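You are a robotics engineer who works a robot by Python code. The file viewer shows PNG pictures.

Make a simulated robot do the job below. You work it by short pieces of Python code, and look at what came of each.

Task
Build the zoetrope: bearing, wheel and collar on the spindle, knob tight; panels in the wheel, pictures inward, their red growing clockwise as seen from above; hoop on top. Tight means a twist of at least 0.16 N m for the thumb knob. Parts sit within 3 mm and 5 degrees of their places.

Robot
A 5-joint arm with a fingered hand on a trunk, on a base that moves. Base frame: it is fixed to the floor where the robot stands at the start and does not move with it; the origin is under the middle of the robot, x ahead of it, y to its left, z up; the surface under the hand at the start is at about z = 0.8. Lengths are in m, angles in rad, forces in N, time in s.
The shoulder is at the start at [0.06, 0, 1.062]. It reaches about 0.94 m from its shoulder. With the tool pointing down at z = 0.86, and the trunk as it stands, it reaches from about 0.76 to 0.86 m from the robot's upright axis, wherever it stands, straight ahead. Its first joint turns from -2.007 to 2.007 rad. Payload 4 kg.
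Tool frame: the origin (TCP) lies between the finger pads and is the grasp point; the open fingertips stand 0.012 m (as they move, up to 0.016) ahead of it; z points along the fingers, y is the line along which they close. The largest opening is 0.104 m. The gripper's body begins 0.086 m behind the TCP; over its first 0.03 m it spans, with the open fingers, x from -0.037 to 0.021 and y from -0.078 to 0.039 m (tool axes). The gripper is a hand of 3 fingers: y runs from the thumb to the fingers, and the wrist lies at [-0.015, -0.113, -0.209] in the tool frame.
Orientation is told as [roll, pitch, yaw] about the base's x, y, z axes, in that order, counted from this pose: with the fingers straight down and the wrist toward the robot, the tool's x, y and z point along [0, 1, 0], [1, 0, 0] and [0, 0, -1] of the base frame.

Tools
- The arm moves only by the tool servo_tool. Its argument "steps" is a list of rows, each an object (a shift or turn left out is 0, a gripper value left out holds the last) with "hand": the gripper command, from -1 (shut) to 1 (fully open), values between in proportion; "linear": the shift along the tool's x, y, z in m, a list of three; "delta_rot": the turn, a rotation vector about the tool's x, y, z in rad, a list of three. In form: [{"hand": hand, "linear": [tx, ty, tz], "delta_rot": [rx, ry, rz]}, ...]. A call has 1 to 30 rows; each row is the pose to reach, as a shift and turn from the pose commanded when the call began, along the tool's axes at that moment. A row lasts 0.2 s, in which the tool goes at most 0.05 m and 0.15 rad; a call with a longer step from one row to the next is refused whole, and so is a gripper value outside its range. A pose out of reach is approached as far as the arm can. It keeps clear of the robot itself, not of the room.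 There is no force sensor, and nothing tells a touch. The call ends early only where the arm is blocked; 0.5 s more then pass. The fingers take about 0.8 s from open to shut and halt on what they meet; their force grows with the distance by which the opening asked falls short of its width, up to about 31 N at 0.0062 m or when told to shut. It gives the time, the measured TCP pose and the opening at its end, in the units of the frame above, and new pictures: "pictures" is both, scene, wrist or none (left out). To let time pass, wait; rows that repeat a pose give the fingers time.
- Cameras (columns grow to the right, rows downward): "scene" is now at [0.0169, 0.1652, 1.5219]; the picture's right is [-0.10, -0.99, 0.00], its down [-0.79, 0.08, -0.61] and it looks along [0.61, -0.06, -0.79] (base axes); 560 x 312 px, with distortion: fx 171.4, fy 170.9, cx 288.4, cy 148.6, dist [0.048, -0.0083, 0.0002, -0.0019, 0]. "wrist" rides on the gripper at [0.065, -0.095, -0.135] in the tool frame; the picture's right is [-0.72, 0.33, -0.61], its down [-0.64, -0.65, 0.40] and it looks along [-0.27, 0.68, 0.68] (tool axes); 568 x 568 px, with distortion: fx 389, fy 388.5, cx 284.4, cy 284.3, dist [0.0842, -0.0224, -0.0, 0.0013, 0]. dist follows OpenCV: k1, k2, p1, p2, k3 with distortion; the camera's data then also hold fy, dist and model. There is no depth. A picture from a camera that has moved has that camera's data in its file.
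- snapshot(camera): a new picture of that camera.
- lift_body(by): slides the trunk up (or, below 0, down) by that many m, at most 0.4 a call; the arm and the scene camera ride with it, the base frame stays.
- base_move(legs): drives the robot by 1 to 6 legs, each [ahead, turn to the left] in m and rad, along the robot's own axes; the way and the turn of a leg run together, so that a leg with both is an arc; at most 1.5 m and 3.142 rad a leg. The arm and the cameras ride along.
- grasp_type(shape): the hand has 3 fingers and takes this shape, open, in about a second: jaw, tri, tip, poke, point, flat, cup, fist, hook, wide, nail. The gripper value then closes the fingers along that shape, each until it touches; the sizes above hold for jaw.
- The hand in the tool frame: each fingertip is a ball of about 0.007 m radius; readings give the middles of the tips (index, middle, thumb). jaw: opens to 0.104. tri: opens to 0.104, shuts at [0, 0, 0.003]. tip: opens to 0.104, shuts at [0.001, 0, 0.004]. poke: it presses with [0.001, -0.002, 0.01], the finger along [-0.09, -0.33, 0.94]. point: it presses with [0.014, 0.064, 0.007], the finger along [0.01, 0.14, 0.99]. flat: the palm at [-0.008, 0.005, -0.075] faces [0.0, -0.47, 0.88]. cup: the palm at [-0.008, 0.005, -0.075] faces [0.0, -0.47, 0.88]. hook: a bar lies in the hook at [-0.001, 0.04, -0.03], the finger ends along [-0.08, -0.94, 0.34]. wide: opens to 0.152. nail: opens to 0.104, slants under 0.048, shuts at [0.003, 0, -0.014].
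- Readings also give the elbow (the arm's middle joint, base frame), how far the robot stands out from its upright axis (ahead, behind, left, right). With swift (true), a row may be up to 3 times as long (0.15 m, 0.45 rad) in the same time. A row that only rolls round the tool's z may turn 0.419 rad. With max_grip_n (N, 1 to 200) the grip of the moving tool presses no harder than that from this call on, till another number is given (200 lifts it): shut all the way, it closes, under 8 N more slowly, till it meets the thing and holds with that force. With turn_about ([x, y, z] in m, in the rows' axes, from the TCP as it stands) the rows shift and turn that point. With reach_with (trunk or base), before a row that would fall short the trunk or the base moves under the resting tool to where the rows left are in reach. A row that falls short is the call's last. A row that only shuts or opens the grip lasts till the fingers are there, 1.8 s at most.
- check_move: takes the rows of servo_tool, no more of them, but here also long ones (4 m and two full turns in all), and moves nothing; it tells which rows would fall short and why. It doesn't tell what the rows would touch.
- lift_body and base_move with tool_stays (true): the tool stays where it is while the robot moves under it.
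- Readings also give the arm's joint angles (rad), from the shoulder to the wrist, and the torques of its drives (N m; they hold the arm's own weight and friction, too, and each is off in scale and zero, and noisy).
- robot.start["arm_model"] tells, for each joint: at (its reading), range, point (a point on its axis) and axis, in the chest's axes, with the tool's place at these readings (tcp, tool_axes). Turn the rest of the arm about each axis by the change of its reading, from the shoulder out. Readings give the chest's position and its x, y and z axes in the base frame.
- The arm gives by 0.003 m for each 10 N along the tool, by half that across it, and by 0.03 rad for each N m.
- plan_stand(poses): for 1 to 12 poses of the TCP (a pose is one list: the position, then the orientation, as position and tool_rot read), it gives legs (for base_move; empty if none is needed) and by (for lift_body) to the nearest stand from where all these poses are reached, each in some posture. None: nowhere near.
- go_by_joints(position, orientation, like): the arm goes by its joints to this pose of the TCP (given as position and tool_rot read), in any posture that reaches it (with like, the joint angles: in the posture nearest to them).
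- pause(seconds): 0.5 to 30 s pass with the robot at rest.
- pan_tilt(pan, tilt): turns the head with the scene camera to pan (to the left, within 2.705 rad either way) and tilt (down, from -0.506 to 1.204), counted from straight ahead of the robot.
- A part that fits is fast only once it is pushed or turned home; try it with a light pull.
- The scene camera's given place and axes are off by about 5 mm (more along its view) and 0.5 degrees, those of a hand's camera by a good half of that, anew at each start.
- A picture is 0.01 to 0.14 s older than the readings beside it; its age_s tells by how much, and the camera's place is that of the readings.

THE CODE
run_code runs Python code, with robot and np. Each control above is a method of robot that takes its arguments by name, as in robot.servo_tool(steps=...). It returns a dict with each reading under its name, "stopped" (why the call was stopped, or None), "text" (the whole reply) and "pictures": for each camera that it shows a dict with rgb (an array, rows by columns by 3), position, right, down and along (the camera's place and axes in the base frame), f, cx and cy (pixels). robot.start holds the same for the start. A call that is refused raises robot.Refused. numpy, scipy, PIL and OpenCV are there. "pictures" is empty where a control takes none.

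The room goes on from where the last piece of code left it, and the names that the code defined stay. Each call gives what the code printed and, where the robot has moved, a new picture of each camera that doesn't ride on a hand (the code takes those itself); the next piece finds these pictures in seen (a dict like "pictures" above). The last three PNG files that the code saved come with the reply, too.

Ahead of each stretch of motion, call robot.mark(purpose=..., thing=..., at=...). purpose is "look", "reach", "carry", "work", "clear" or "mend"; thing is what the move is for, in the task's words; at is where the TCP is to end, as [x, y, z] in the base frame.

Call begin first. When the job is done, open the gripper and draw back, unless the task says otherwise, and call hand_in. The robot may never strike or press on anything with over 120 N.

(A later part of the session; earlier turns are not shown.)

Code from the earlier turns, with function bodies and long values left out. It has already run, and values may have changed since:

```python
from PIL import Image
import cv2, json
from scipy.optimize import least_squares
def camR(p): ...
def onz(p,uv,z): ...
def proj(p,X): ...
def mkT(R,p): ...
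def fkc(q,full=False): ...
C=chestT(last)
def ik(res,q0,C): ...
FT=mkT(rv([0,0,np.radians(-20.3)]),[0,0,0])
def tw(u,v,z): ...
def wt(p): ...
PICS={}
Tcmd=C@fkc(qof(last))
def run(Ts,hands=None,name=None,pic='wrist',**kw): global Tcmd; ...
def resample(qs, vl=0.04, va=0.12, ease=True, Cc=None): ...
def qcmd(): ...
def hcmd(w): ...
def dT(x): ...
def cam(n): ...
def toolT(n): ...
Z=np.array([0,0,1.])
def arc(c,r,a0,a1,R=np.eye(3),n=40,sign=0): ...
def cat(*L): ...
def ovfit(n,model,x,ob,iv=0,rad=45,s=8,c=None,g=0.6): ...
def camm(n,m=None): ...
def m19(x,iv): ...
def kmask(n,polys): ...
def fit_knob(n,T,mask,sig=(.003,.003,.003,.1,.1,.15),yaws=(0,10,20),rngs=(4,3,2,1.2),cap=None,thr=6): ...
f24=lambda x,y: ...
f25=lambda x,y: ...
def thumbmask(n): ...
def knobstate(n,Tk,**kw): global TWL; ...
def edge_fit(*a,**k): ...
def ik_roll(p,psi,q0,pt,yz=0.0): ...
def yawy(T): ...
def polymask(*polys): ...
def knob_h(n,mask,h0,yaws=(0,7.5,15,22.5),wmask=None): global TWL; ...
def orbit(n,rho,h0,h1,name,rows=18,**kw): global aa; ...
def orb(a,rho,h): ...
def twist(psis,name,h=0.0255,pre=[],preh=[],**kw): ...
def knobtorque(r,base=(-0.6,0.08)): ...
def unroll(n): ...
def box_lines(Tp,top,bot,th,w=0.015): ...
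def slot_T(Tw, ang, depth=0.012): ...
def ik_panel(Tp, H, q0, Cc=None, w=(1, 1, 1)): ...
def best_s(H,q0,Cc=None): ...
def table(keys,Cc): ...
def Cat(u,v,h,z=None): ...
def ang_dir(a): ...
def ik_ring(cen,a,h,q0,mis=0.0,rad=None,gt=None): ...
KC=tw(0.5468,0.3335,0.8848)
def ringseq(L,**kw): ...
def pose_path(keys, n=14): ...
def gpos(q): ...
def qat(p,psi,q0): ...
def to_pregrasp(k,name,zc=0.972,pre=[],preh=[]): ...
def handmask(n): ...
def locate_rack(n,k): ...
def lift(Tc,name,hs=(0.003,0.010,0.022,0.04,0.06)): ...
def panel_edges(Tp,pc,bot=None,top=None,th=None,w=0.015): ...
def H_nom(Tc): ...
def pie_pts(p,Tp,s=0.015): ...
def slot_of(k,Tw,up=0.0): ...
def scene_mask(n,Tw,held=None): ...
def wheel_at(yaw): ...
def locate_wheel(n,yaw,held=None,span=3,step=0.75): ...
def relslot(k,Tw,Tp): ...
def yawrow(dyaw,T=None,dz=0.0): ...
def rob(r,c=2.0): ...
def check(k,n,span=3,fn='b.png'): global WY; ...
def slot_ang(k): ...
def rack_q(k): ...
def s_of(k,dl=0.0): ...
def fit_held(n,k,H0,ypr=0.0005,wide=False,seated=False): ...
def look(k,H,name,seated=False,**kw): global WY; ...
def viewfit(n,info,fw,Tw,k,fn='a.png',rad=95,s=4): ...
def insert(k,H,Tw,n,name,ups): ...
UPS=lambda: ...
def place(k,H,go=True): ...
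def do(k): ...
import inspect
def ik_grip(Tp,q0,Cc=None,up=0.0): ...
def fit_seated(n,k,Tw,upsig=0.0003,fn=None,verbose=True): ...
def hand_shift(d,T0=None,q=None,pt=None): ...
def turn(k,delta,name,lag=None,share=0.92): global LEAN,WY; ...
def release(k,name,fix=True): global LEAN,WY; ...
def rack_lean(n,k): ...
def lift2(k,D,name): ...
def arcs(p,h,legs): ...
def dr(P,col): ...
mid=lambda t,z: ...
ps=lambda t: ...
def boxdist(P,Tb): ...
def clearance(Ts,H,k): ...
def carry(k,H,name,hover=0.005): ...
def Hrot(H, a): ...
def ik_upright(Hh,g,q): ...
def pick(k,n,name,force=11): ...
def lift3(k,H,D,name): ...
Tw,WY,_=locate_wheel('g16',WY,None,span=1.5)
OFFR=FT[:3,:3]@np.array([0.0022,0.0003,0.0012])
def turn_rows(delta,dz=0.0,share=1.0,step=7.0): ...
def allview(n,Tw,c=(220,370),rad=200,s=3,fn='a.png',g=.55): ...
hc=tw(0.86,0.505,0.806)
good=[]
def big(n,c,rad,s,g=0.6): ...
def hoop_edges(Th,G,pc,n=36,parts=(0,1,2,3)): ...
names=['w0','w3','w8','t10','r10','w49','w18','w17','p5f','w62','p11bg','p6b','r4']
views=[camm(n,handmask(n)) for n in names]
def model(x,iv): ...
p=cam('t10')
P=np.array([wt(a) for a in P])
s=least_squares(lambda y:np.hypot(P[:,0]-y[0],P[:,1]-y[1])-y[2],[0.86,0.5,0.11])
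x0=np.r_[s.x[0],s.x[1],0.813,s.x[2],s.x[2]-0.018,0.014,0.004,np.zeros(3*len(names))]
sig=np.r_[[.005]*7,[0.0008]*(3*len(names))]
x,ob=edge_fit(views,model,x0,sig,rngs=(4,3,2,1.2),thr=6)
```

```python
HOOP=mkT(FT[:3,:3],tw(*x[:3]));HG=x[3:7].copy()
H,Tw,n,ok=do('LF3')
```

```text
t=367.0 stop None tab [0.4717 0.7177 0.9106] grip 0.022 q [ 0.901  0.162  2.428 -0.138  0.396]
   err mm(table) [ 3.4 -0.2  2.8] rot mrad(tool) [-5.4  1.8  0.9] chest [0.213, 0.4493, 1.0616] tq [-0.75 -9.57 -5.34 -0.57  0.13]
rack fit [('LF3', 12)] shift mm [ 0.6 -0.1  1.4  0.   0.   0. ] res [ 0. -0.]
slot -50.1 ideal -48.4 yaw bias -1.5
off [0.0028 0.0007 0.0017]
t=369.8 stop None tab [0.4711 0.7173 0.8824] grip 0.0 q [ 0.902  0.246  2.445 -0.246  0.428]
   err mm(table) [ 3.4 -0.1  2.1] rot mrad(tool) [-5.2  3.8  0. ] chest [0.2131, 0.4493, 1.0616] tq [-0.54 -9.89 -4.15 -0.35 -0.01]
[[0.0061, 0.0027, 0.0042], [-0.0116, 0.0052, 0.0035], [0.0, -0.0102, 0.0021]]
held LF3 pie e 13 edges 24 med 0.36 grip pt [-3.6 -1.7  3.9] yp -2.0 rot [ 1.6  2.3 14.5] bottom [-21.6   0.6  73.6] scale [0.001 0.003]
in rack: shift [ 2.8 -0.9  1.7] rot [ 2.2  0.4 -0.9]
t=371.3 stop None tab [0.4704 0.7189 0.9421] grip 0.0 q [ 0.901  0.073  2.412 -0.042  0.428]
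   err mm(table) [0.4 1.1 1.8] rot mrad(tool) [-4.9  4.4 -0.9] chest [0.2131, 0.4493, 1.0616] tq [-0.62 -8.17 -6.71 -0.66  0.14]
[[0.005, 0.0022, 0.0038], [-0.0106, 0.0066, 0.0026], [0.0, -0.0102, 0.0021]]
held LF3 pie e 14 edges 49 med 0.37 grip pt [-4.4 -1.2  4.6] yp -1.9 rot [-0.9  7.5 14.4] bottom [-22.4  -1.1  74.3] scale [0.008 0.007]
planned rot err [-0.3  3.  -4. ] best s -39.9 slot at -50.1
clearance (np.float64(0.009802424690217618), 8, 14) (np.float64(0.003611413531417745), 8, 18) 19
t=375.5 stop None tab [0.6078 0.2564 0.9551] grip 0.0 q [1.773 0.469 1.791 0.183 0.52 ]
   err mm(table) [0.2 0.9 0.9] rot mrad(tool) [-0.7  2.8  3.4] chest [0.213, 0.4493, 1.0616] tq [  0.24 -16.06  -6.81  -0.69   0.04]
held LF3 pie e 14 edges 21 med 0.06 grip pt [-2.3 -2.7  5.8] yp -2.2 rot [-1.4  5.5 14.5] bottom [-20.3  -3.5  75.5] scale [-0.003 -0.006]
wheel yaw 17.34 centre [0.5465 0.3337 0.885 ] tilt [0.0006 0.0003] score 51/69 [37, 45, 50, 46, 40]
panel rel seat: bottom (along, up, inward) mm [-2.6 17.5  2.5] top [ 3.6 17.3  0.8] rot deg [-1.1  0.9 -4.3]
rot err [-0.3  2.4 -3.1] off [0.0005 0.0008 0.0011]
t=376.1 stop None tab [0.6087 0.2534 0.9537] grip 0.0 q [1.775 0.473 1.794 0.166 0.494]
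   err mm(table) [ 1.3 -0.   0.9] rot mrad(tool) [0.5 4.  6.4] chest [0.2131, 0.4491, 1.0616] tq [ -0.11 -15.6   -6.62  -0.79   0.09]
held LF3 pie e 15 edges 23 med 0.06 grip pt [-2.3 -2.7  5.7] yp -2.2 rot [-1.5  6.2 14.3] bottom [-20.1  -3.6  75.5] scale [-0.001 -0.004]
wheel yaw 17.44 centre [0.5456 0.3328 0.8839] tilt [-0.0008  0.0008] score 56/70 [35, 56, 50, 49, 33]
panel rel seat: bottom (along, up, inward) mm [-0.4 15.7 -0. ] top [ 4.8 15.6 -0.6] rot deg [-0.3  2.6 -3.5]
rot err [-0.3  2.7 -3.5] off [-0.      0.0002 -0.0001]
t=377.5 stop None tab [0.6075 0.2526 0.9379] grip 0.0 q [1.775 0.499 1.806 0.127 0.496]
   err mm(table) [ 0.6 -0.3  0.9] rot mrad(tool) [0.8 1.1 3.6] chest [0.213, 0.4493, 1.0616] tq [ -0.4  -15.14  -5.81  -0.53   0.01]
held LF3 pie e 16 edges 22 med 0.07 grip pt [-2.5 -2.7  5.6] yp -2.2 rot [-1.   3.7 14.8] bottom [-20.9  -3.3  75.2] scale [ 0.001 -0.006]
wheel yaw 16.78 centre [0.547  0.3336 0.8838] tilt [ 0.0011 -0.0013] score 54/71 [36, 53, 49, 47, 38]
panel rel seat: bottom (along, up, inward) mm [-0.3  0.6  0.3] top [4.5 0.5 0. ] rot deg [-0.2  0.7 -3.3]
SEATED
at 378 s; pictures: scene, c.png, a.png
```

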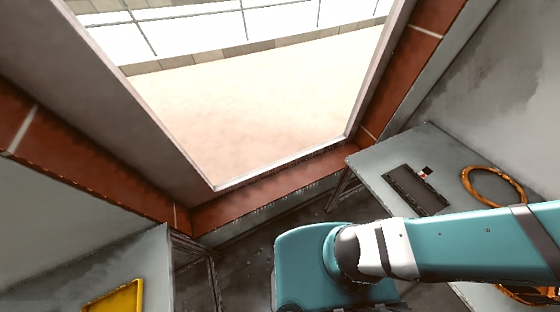

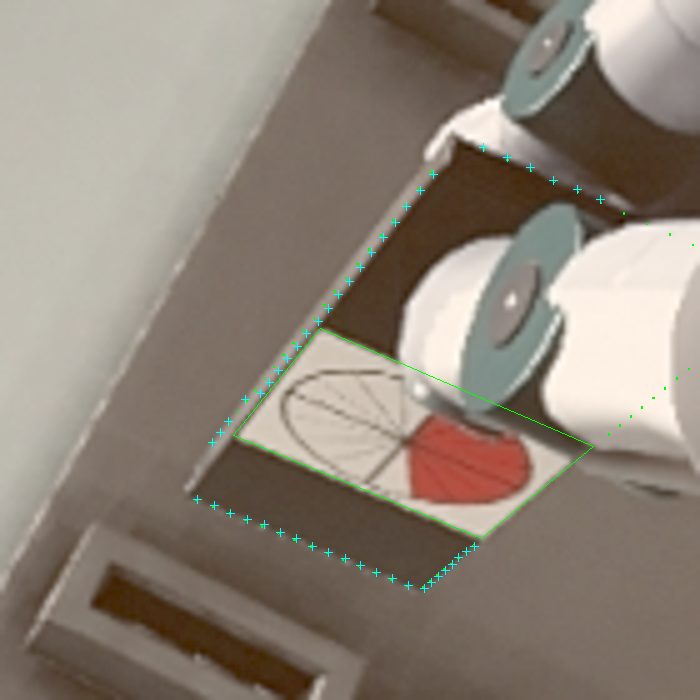

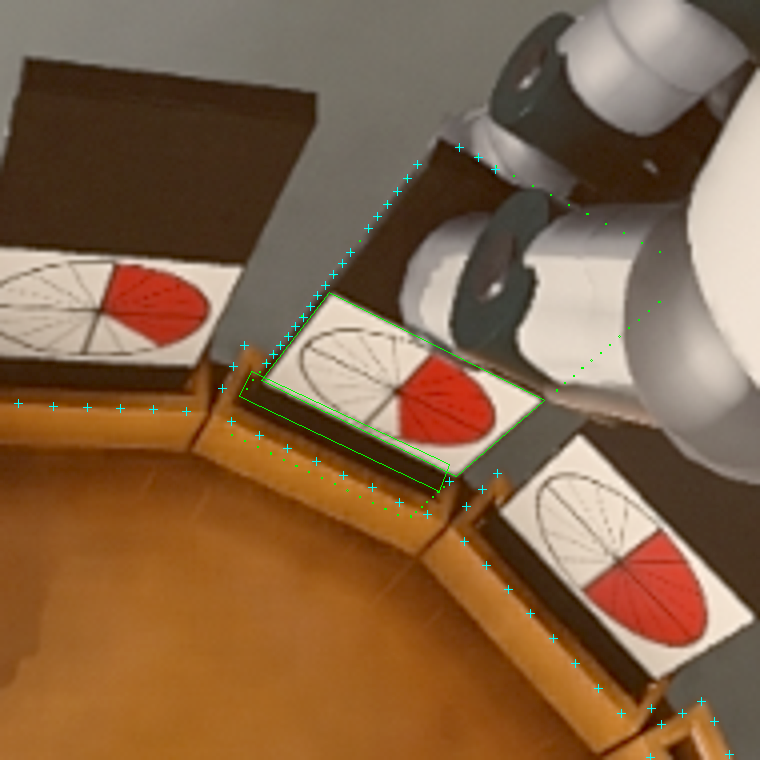

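```python
DR=0.0003
d=(-35.8-slot_ang('LB2'))%360;print(d)
turn('LF3',d,'t7',lag=7.0,share=0.9)
print(WY,slot_ang('LB2'))
```

```text
59.918896065683256
phi 18 -> -20 q [ 1.54  0.49  1.8   0.13 -0.54]
t=380.2 stop None tab [0.6436 0.3604 0.9383] grip 0.0 q [ 1.534  0.485  1.805  0.127 -0.532]
   err mm(table) [-0.   0.5  1.9] rot mrad(tool) [-2.1  7.3  6.4] chest [0.213, 0.4492, 1.0616] tq [ -0.52 -14.52  -6.44  -0.3    0.15]
[[0.0054, 0.0029, 0.0047], [-0.0102, 0.0067, 0.0038], [-0.0009, -0.0107, 0.0027]]
wheel yaw 78.48 centre [0.5466 0.3335 0.8863] tilt [0.0037 0.01  ] score 40/47 [18, 18, 18, 20, 22, 24, 40, 37, 39, 39, 37, 32, 25]
turn error 1.8
seated 7 pie e 13 edges 15 bottom [ 1.7  0.  -0.2] top [-4.4 -0.2  0. ] rot [ 0.1 -0.1  4.2] pie res 1.9
78.47745379175348 -34.022546208246524
at 380 s; pictures: scene, a.png
```

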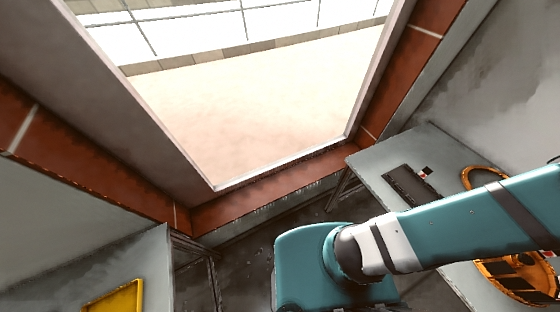

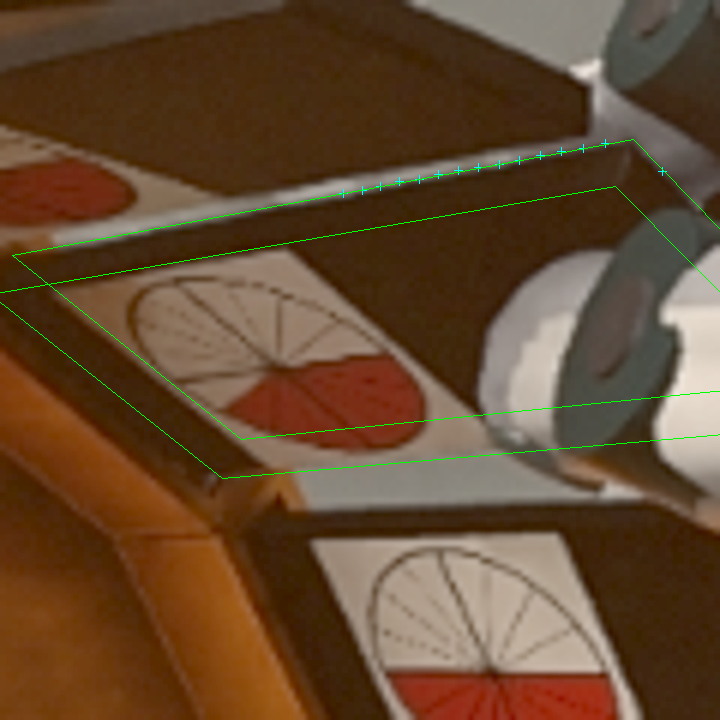

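```python
release('LF3','r7')
Tw,_,_=locate_wheel('r7',WY,None,span=0.75)
allview('r7',Tw,c=(170,400),rad=170,s=4);print(slot_ang('LB2'))
```

```text
t=382.3 stop None tab [0.6457 0.3604 0.968 ] grip 0.0234 q [ 1.534  0.44   1.778  0.197 -0.532]
   err mm(table) [2.  0.5 1.6] rot mrad(tool) [-1.4  6.1  8.3] chest [0.213, 0.4493, 1.0616] tq [ -0.2  -14.9   -7.14  -0.69   0.1 ]
wheel yaw 78.15 centre [0.5459 0.3325 0.8856] tilt [0.0021 0.0029] score 41/49 [40, 41, 30, 26, 26]
seated 7 pie e 14 edges 32 bottom [ 1.4 -1.5 -0.5] top [ 1.2 -1.5 -0.6] rot [-0.1  0.3  0.1] pie res 2.5
wheel yaw 78.15 centre [0.5458 0.3325 0.8857] tilt [0.0019 0.0025] score 41/48 [40, 39, 28]
-34.34971537564081
at 382 s; pictures: scene, b.png, a.png
```

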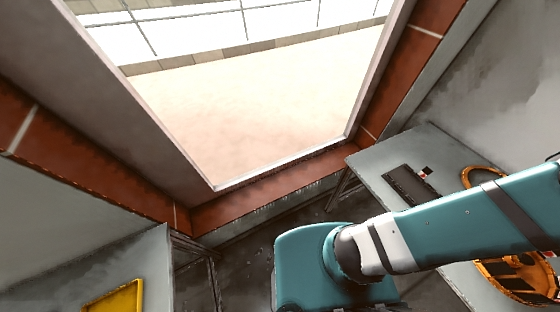

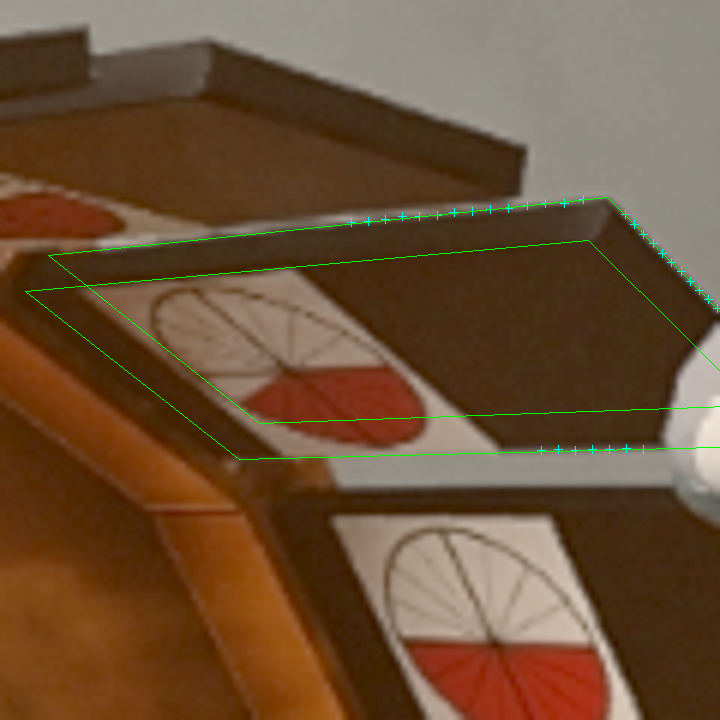

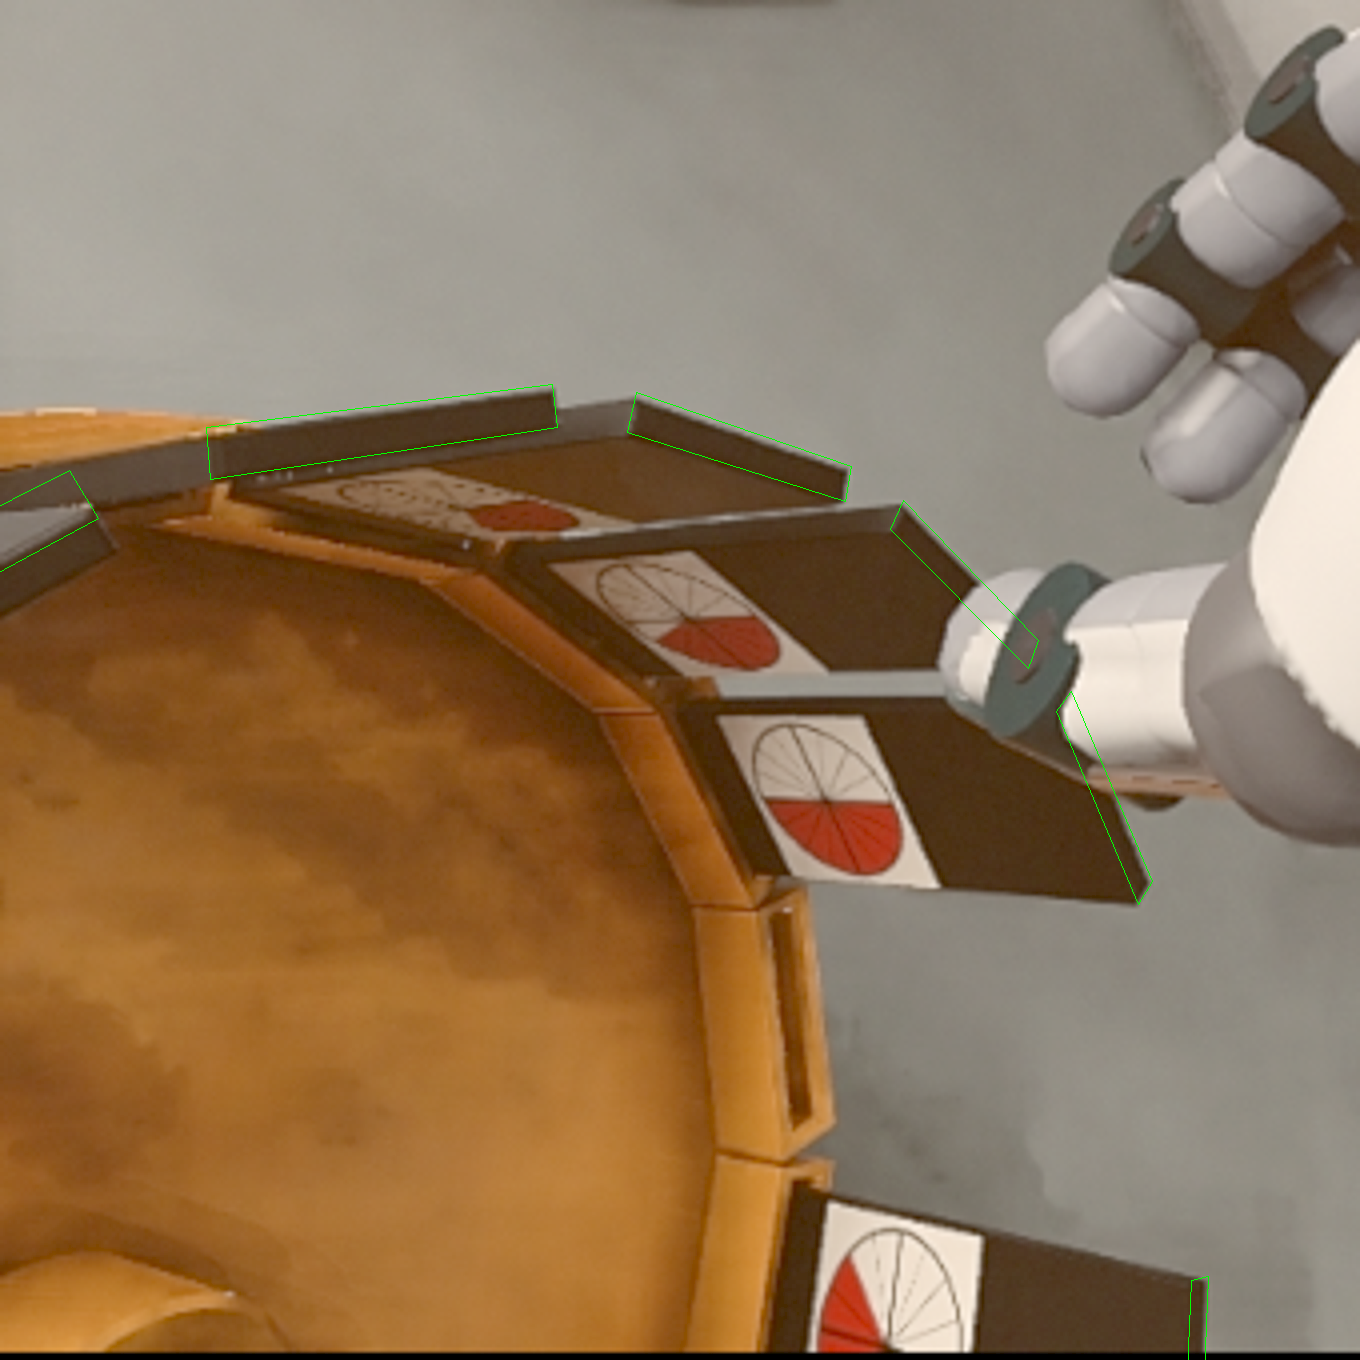

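```python
H,Tw,n,ok=do('LB2')
```

```text
t=385.3 stop None tab [0.5927 0.6639 0.9088] grip 0.0234 q [1.056 0.391 2.053 0.038 0.201]
   err mm(table) [ 3.6 -0.1  1.2] rot mrad(tool) [-4.5  3.6  3.7] chest [0.2131, 0.4493, 1.0616] tq [ -0.42 -13.42  -6.28  -0.56   0.08]
rack fit [('LB2', 14)] shift mm [ 1.1  0.1 -0.3  0.   0.   0. ] res [-0. -0.]
slot -34.3 ideal -37.1 yaw bias 2.3
off [0.0025 0.0014 0.0014]
t=387.5 stop None tab [0.5915 0.6626 0.881 ] grip 0.0016 q [ 1.054  0.449  2.058 -0.019  0.154]
   err mm(table) [ 2.7 -0.5  0.6] rot mrad(tool) [-2.5  4.8  5.4] chest [0.213, 0.4493, 1.0616] tq [ -0.48 -13.96  -5.53  -0.62   0.16]
[[0.0056, 0.0075, 0.0048], [-0.0106, 0.0084, 0.004], [0.0001, -0.0068, 0.003]]
held LB2 pie e 14 edges 19 med 0.05 grip pt [-2.6  1.6  3.5] yp 1.8 rot [-0.8 -1.5  5.1] bottom [-9.1  0.6 75.2] scale [0.002 0.002]
in rack: shift [ 0.4  0.3 -0.2] rot [-0.7  0.6 -0.3]
t=388.9 stop None tab [0.5916 0.6637 0.9418] grip 0.0016 q [1.054 0.321 2.03  0.136 0.154]
   err mm(table) [2.6 0.5 1.4] rot mrad(tool) [-2.5  4.6  5.4] chest [0.2129, 0.4494, 1.0616] tq [ -0.95 -12.5   -7.01  -0.57   0.1 ]
[[0.0056, 0.0075, 0.0048], [-0.0111, 0.0073, 0.0038], [0.0, -0.0072, 0.0015]]
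held LB2 pie e 14 edges 48 med 0.08 grip pt [-2.4  1.2  3. ] yp 1.4 rot [-3.  -0.6  4.9] bottom [-8.5 -2.6 74.6] scale [ 0.001 -0.003]
planned rot err [-0.   0.1 -0.1] best s -33.9 slot at -34.3
clearance (np.float64(0.010093825467257782), 8, 12) (np.float64(0.007570366479266076), 10, 16) 17
t=392.8 stop None tab [0.6261 0.2801 0.9518] grip 0.0016 q [1.707 0.497 1.738 0.202 0.14 ]
   err mm(table) [ 0.  -0.7 -0. ] rot mrad(tool) [-0.8  1.6  3.6] chest [0.213, 0.4493, 1.0616] tq [ -0.35 -16.12  -7.    -0.81   0.06]
held LB2 pie e 16 edges 24 med 0.09 grip pt [-2.2  1.2  2.9] yp 1.4 rot [-4.  -0.4  4.9] bottom [-8.4 -3.8 74.4] scale [ 0.002 -0.001]
wheel yaw 78.21 centre [0.5463 0.3328 0.8864] tilt [0.0001 0.0019] score 40/46 [27, 40, 40, 25, 18]
panel rel seat: bottom (along, up, inward) mm [-0.4 16.8  1.1] top [ 0.  16.8 -0.4] rot deg [-1.   0.  -0.3]
rot err [-0.   0.2 -0.2] off [ 0.0006 -0.0003  0.0013]
t=394.5 stop None tab [0.6258 0.2796 0.9362] grip 0.0016 q [1.705 0.52  1.765 0.136 0.141]
   err mm(table) [ 0.1 -0.8  1.2] rot mrad(tool) [-0.5  2.7  3.7] chest [0.213, 0.4492, 1.0616] tq [ -0.2  -15.9   -6.67  -0.8    0.09]
held LB2 pie e 17 edges 23 med 0.11 grip pt [-2.2  1.2  2.8] yp 1.4 rot [-4.1 -0.5  5.3] bottom [-8.8 -3.9 74.3] scale [-0.    -0.004]
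wheel yaw 78.28 centre [0.5459 0.3332 0.8853] tilt [0.0011 0.0019] score 47/55 [29, 44, 47, 32, 24]
panel rel seat: bottom (along, up, inward) mm [-0.1  0.6 -0. ] top [ 0.2  0.6 -0.1] rot deg [-0.1 -0.1 -0.2]
SEATED
at 394 s; pictures: scene, c.png, a.png
```

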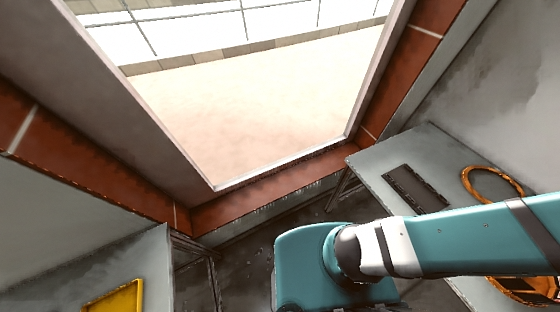

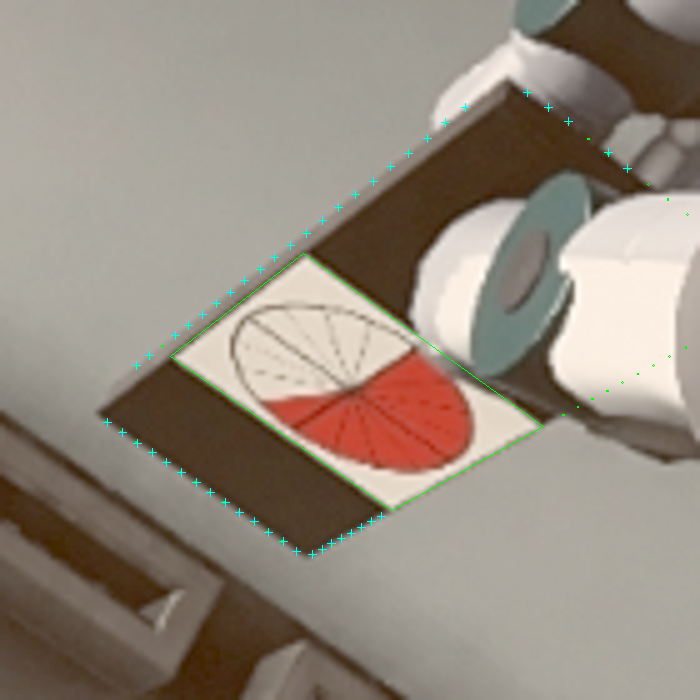

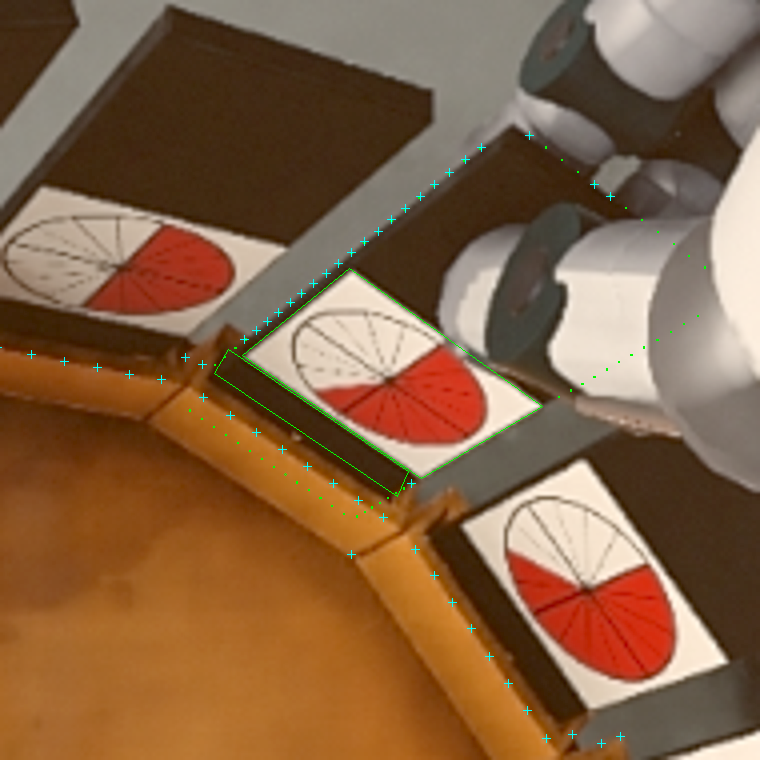

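```python
LEAN=None
release('LB2','r9')
Tw,_,_=locate_wheel('r9',WY,None,span=0.75)
allview('r9',Tw,c=(284,284),rad=284,s=2)
sh=wt((C@[0.06,0,0,1])[:3]);print(sh)
```

```text
t=396.4 stop None tab [0.6263 0.2804 0.9655] grip 0.0238 q [1.707 0.469 1.747 0.204 0.14 ]
   err mm(table) [0.7 0.  0.5] rot mrad(tool) [-0.5  2.6  3.7] chest [0.2131, 0.4492, 1.0616] tq [ -0.57 -15.26  -7.24  -0.61   0.06]
wheel yaw 78.18 centre [0.5464 0.332  0.8848] tilt [0.0019 0.0011] score 42/50 [27, 42, 37, 24, 22]
seated 9 pie e 17 edges 24 bottom [ 0.1 -1.3 -0.2] top [ 0.  -1.3 -0.3] rot [-0.1  0.2  0. ] pie res 0.7
wheel yaw 78.23 centre [0.5465 0.3319 0.8846] tilt [0.0029 0.0003] score 41/48 [40, 34, 41]
[0.0643 0.5517 1.0616]
at 396 s; pictures: scene, b.png, a.png
```

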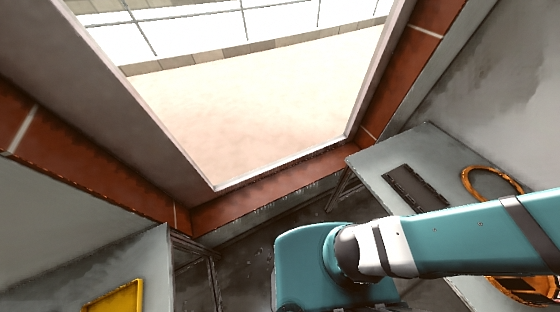

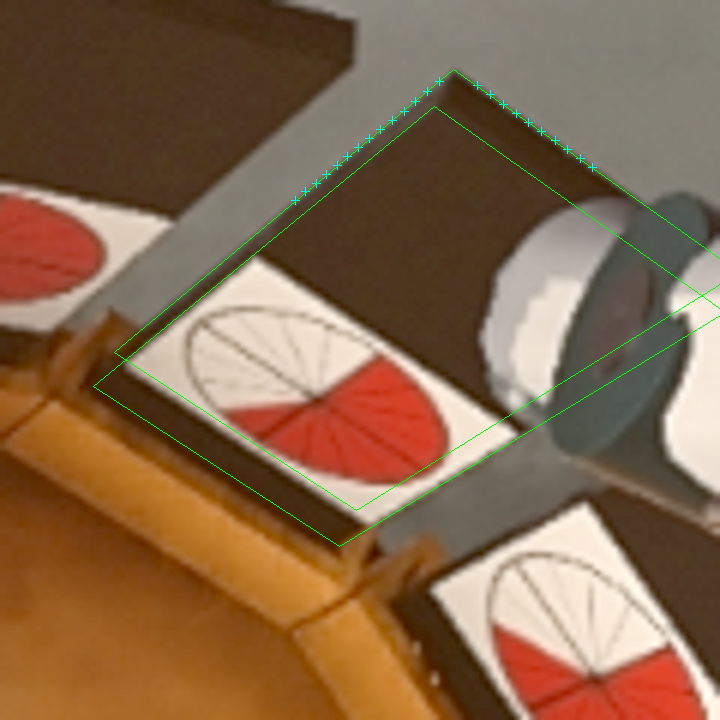

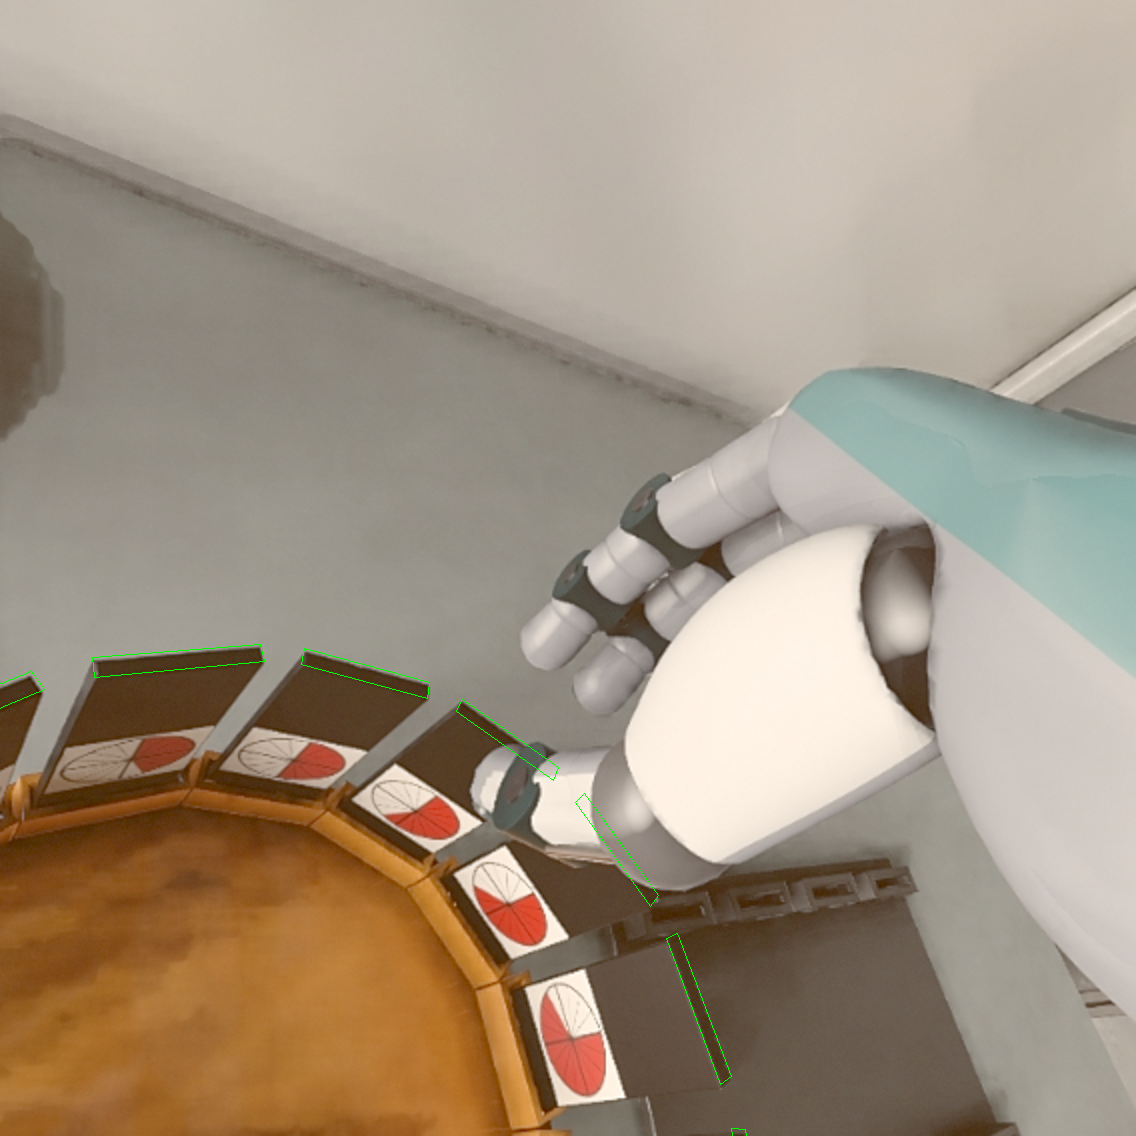

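```python
GH=np.array([-0.0015,0.0,0.0038])
def ik_hoopgrip(Th,q0,up=0.0,pitch=2.0,zc=-0.0043):
    rm=0.5*(HG[0]+HG[1]);c=Th[:3,3]
    def res(T):
        y=T[:3,1].copy();y[2]=0;y/=np.linalg.norm(y)
        return np.r_[(T@np.r_[GH,1])[:3]-(c-rm*y+(zc+up)*Z),0.3*T[2,0],0.3*(T[2,1]-np.sin(np.radians(pitch)))]
    return ik(res,q0,C)
HP=np.array([[x_,y_,z_] for x_ in(-0.02,0.015) for y_,z_ in((0.03,0.011),(-0.03,0.011),(0.05,-0.03),(-0.05,-0.03),(0.06,-0.07),(-0.07,-0.06))]+[[x_,y_,-0.086] for x_ in(-0.037,0.021) for y_ in(-0.078,0.039)]+[[0.065+a,-0.095+b,-0.135+c_] for a,b,c_ in((0,0,0.03),(0.03,0,0),(0,-0.03,0),(-0.03,0,0))]+[[-0.055,-0.113,-0.18],[0.025,-0.113,-0.18],[-0.015,-0.16,-0.19]])
def wheel_clear(Ts):
    out=[]
    for T in Ts:
        P=HP@T[:3,:3].T+T[:3,3];r=np.hypot(*(P[:,:2]-KC[:2]).T)
        out.append(np.hypot(np.maximum(r-0.106,0),np.maximum(P[:,2]-0.945,0)).min())
    return np.round(out,3)
Th=HOOP.copy();Th[:3,3]-=OFFR
qg,e=ik_hoopgrip(Th,np.array([1.3,0.8,1.4,0.3,0]),up=0.026);print(np.round(qg,3),e)
q0=qcmd();a=gpos(q0);b=gpos(qg);print(wt(a),wt(b))
mid=lambda t,z:np.r_[(a+(b-a)*t)[:2],z];ps=lambda t:q0[4]+(qg[4]-q0[4])*t
keys=[q0,qat(mid(0.12,0.972),ps(.15),q0),qat(mid(0.45,0.968),ps(.5),q0),qat(mid(0.75,0.935),ps(.85),qg),qat(mid(0.96,0.87),qg[4],qg),qg]
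Ts,Q=resample(pose_path(keys),vl=0.042)
print(np.round([wt(T[:3,3]) for T in Ts],3));print(wheel_clear(Ts))
# reach at the wheel for several droops
for dr in (0,8,15,20):
    Tt=mkT(FT[:3,:3],np.r_[KC[:2],0.948]);q,e=ik_hoopgrip(Tt,np.array([1.65,0.1,2.3,0.1,0]),pitch=dr);print(dr,np.round(q,2),round(e,4))
```

```text
[ 1.309  0.835  1.505  0.12  -0.   ] 9.081277396738585e-14
[0.6255 0.2785 0.9614] [0.7419 0.5082 0.8331]
[[0.632 0.293 0.972]
 [0.649 0.327 0.975]
 [0.666 0.361 0.974]
 [0.684 0.395 0.97 ]
 [0.7   0.427 0.956]
 [0.714 0.456 0.936]
 [0.727 0.481 0.909]
 [0.736 0.5   0.877]
 [0.74  0.508 0.85 ]
 [0.741 0.51  0.837]]
[0.013 0.018 0.017 0.016 0.038 0.058 0.07  0.071 0.076 0.078]
0 [1.68 0.05 2.37 0.07 0.  ] 0.0
8 [ 1.68  0.02  2.47 -0.14  0.  ] 0.0
15 [ 1.68  0.02  2.56 -0.34  0.  ] 0.0
20 [ 1.68  0.05  2.57 -0.44 -0.  ] 0.0068
at 396 s; pictures: none, as the robot has not moved
```

```python
robot.mark(purpose='reach',thing='hoop',at=list(map(float,b-0.026*Z)))
r=run(Ts,[hcmd(0.034)]*len(Ts),name='h1');print(r['fingertips'])
def fit_hoop(n,Th,sig=(.003,.003,.002,.004,.004),rngs=(6,4,2.5,1.5,1.2),fn='a.png',parts=(0,1,2,3),mask=None,show=True):
    m=handmask(n) if mask is None else mask
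    p=camm(n,m);pc=np.array(p['position'])
    def hp(x): return mkT((Th@dT([0,0,0,x[3],x[4],0]))[:3,:3],Th[:3,3]+Th[:3,:3]@x[:3])
    mod=lambda x,iv: hoop_edges2(hp(x),HG,pc,parts=parts)
    x,ob=edge_fit([p],mod,np.zeros(5),sig,rngs=rngs,thr=6)
    e,nn,ok=ob[0];d=((proj(p,mod(x,0)[0])-e)*nn).sum(1)[ok];T=hp(x)
    print('hoop',n,'centre',wt(T[:3,3]),'tilt deg (u,v)',np.round(np.degrees(FT[:3,:3].T@T[:3,2])[:2],2),'n',ok.sum(),'inl',(np.abs(d)<0.6).sum(),'med %.2f'%np.median(np.abs(d)))
    if show: Image.fromarray(ovfit(n,mod,x,ob,c=(284,284),rad=284,s=2.5,g=.7)).save(fn)
    return T
def hoop_edges2(Th,G,pc,n=40,parts=(0,1,2,3)):
    Ro,Ri,h,t=G;R=Th[:3,:3];c=Th[:3,3];l=(pc-c)@R;a=np.degrees(np.arctan2(l[1],l[0]));dd=np.hypot(l[0],l[1])
    ao=np.degrees(np.arccos(min(1,Ro/dd)));ai=np.degrees(np.arccos(min(1,Ri/dd)))
    E=[arc(c,Ro,a+ao+4,a+360-ao-4,R,2*n),arc(c,Ri,a-ai+4,a+ai-4,R,n),arc(c-h*R[:,2],Ro,a-ao+8,a+ao-8,R,n),arc(c-t*R[:,2],Ri,a+ai+25,a+360-ai-25,R,n)]
    return cat(*[E[i] for i in parts])
Th=fit_hoop('h1',HOOP)
```

```text
t=398.8 stop None tab [0.7435 0.5095 0.8381] grip 0.0354 q [1.309 0.836 1.499 0.12  0.005]
   err mm(table) [ 2.2 -0.8  1.6] rot mrad(tool) [-5.1  3.9  2.5] chest [0.213, 0.4492, 1.0616] tq [ -0.72 -19.47  -6.07  -0.73   0.14]
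[[0.006, 0.024, 0.0038], [-0.0117, 0.0237, 0.0039], [0.0, -0.0257, 0.0022]]
hoop h1 centre [0.8417 0.5009 0.8126] tilt deg (u,v) [0.17 0.05] n 114 inl 112 med 0.08
Traceback (most recent call last):
  File "code153", line 18, in <module>
    Th=fit_hoop('h1',HOOP)
  File "code153", line 11, in fit_hoop
    if show: Image.fromarray(ovfit(n,mod,x,ob,c=(284,284),rad=284,s=2.5,g=.7)).save(fn)
                             ~~~~~^^^^^^^^^^^^^^^^^^^^^^^^^^^^^^^^^^^^^^^^^^^
  File "code17", line 41, in ovfit
    return overlay(n,circ=[(a,0.15) for a in uv],pts=list(e[ok]),c=c,rad=rad,s=s,g=g)
  File "code10", line 11, in overlay
    im=Image.fromarray(bright(np.array(Image.fromarray(p['rgb']).crop((u0,v0,u0+2*rad,v0+2*rad)).resize((2*rad*s,2*rad*s),Image.BICUBIC)),g))
                                       ~~~~~~~~~~~~~~~~~~~~~~~~~~~~~~~~~~~~~~~~~~~~~~~~~~~~~~~~~~~~~~~~^^^^^^^^^^^^^^^^^^^^^^^^^^^^^^^^^
TypeError: 'float' object cannot be interpreted as an integer
at 399 s; pictures: scene
```

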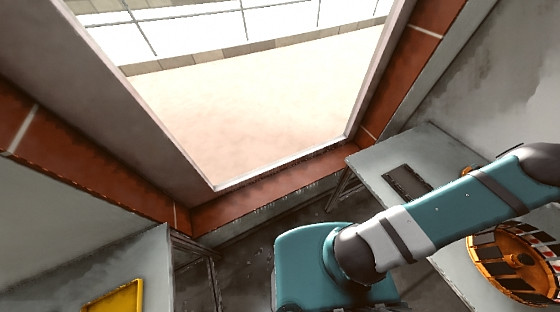

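```python
src=inspect.getsource(fit_hoop).replace('s=2.5','s=2');exec(src)
Th=fit_hoop('h1',HOOP)
T=toolT('h1');o=(T@np.r_[GH,1])[:3]-(Tcmd@np.r_[GH,1])[:3];print('off',FT[:3,:3].T@o)
for t in PICS['h1']['tips']:
    P=(T@np.r_[t,1])[:3]-Th[:3,3];print('tip r %.4f z %.4f'%(np.hypot(P[0],P[1]),P[2]))
Image.fromarray(big('h1',(260,330),(150,120),5)).save('b.png')
```

```text
hoop h1 centre [0.8417 0.5009 0.8126] tilt deg (u,v) [0.17 0.05] n 114 inl 112 med 0.08
off [ 0.0022 -0.0007  0.002 ]
tip r 0.0747 z 0.0231
tip r 0.0757 z 0.0230
tip r 0.1242 z 0.0227
at 399 s; pictures: a.png, b.png
```

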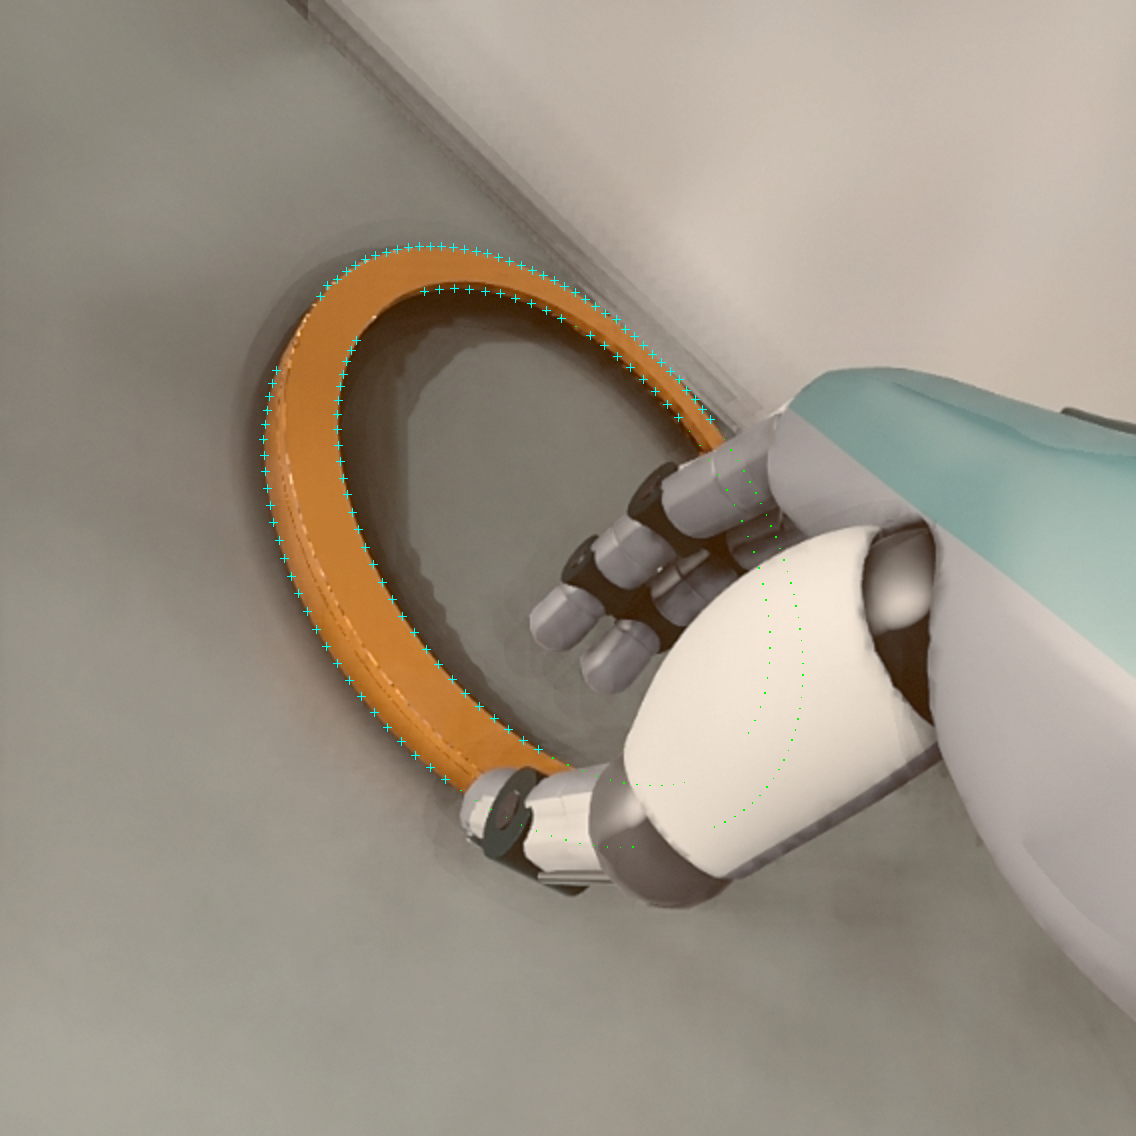

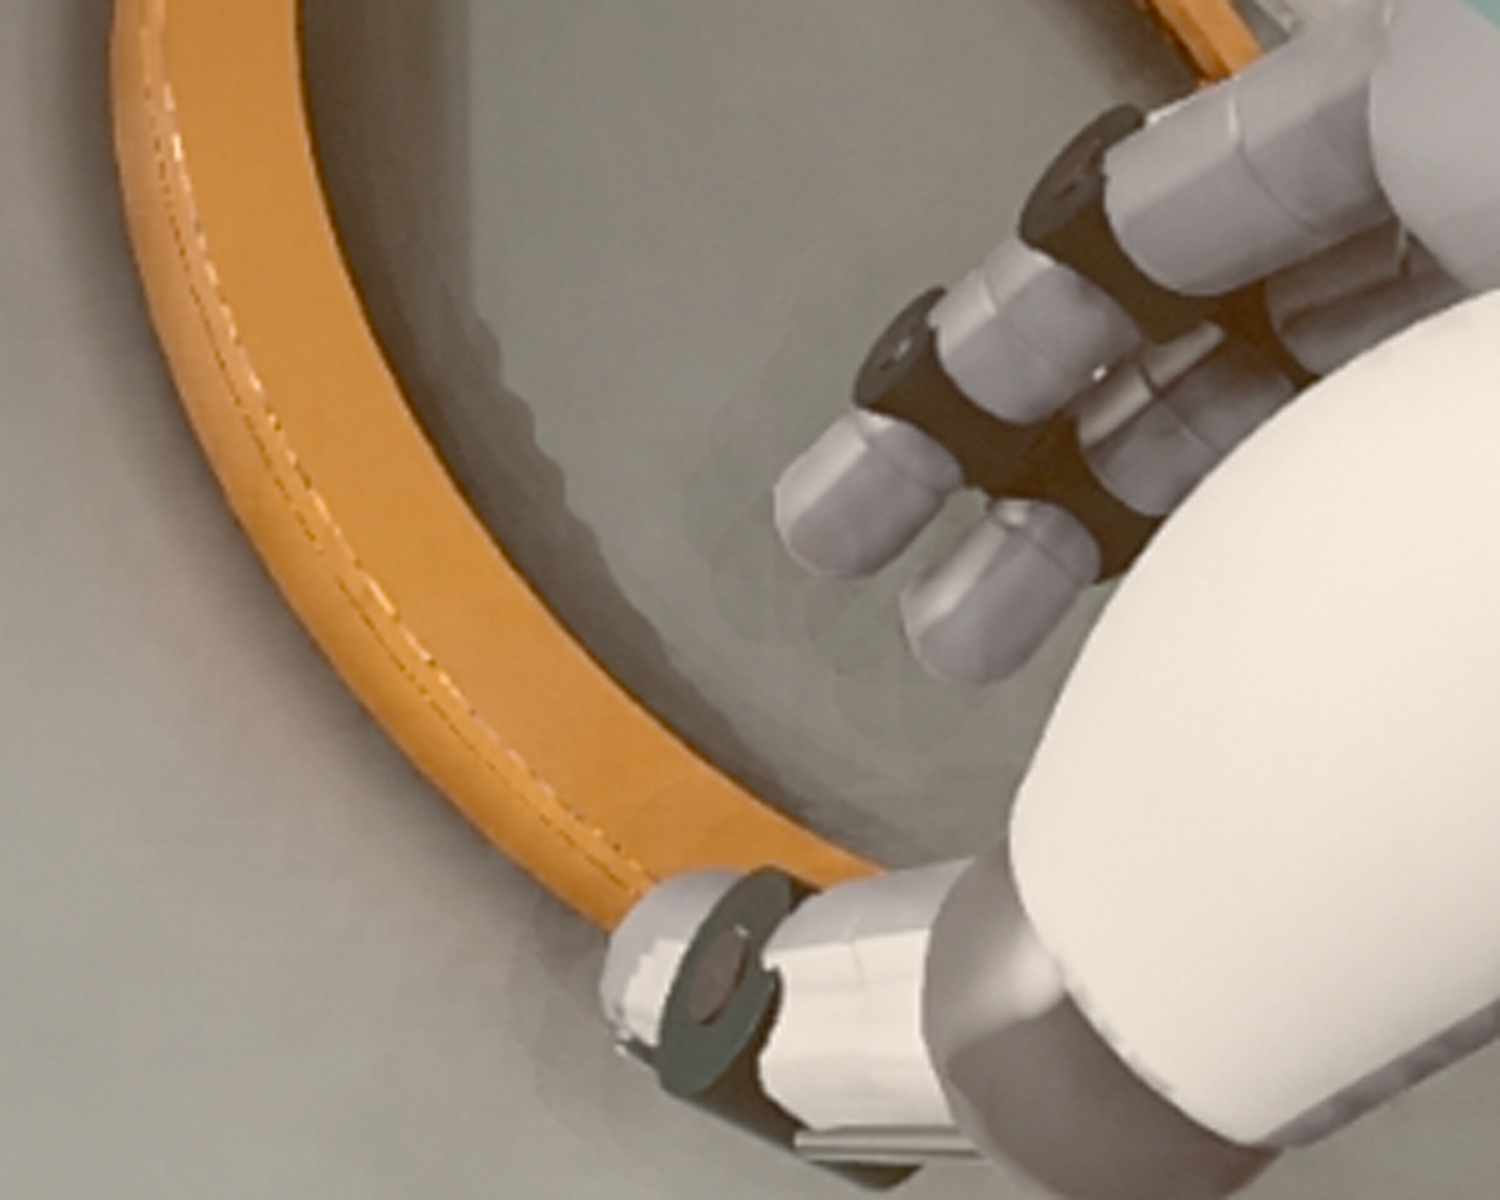

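```python
Tt=Th.copy();Tt[:3,3]-=o
q=qcmd();Ts=[]
for u in (0.014,0.004,0.0,0.0): q,e=ik_hoopgrip(Tt,q,up=u,zc=-0.0045);Ts.append(C@fkc(q))
r=run(Ts,[hcmd(0.030)]*3+[-1],name='h2',max_grip_n=28);print(r['fingertips'])
Th=fit_hoop('h2',Th)
def tips_on(n,Th):
    T=toolT(n)
    for t in PICS[n]['tips']:
        P=Th[:3,:3].T@((T@np.r_[t,1])[:3]-Th[:3,3]);print('tip r %.4f z %.4f'%(np.hypot(P[0],P[1]),P[2]))
    Hh=np.linalg.inv(T)@Th;print('centre in tool',np.round(Hh[:3,3]*1e3,1),'axis in tool deg',np.round(np.degrees(Hh[:2,2]),2));return Hh
Hh=tips_on('h2',Th)
Image.fromarray(big('h2',(290,340),(110,90),6)).save('b.png')
```

```text
t=401.0 stop None tab [0.744  0.5106 0.813 ] grip 0.0077 q [1.307 0.885 1.494 0.079 0.007]
   err mm(table) [ 2.7 -0.5  3.1] rot mrad(tool) [-3.1  5.9  3.8] chest [0.2128, 0.4494, 1.0616] tq [ -0.76 -18.97  -5.68  -0.53   0.13]
[[0.0063, 0.01, 0.004], [-0.0105, 0.009, 0.0044], [-0.0001, -0.0125, 0.0026]]
hoop h2 centre [0.8402 0.5023 0.8122] tilt deg (u,v) [ 0.19 -0.14] n 109 inl 108 med 0.08
tip r 0.0875 z -0.0042
tip r 0.0887 z -0.0047
tip r 0.1097 z -0.0038
centre in tool [-1.  97.3  3.5] axis in tool deg [0.24 2.45]
at 401 s; pictures: scene, a.png, b.png
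```

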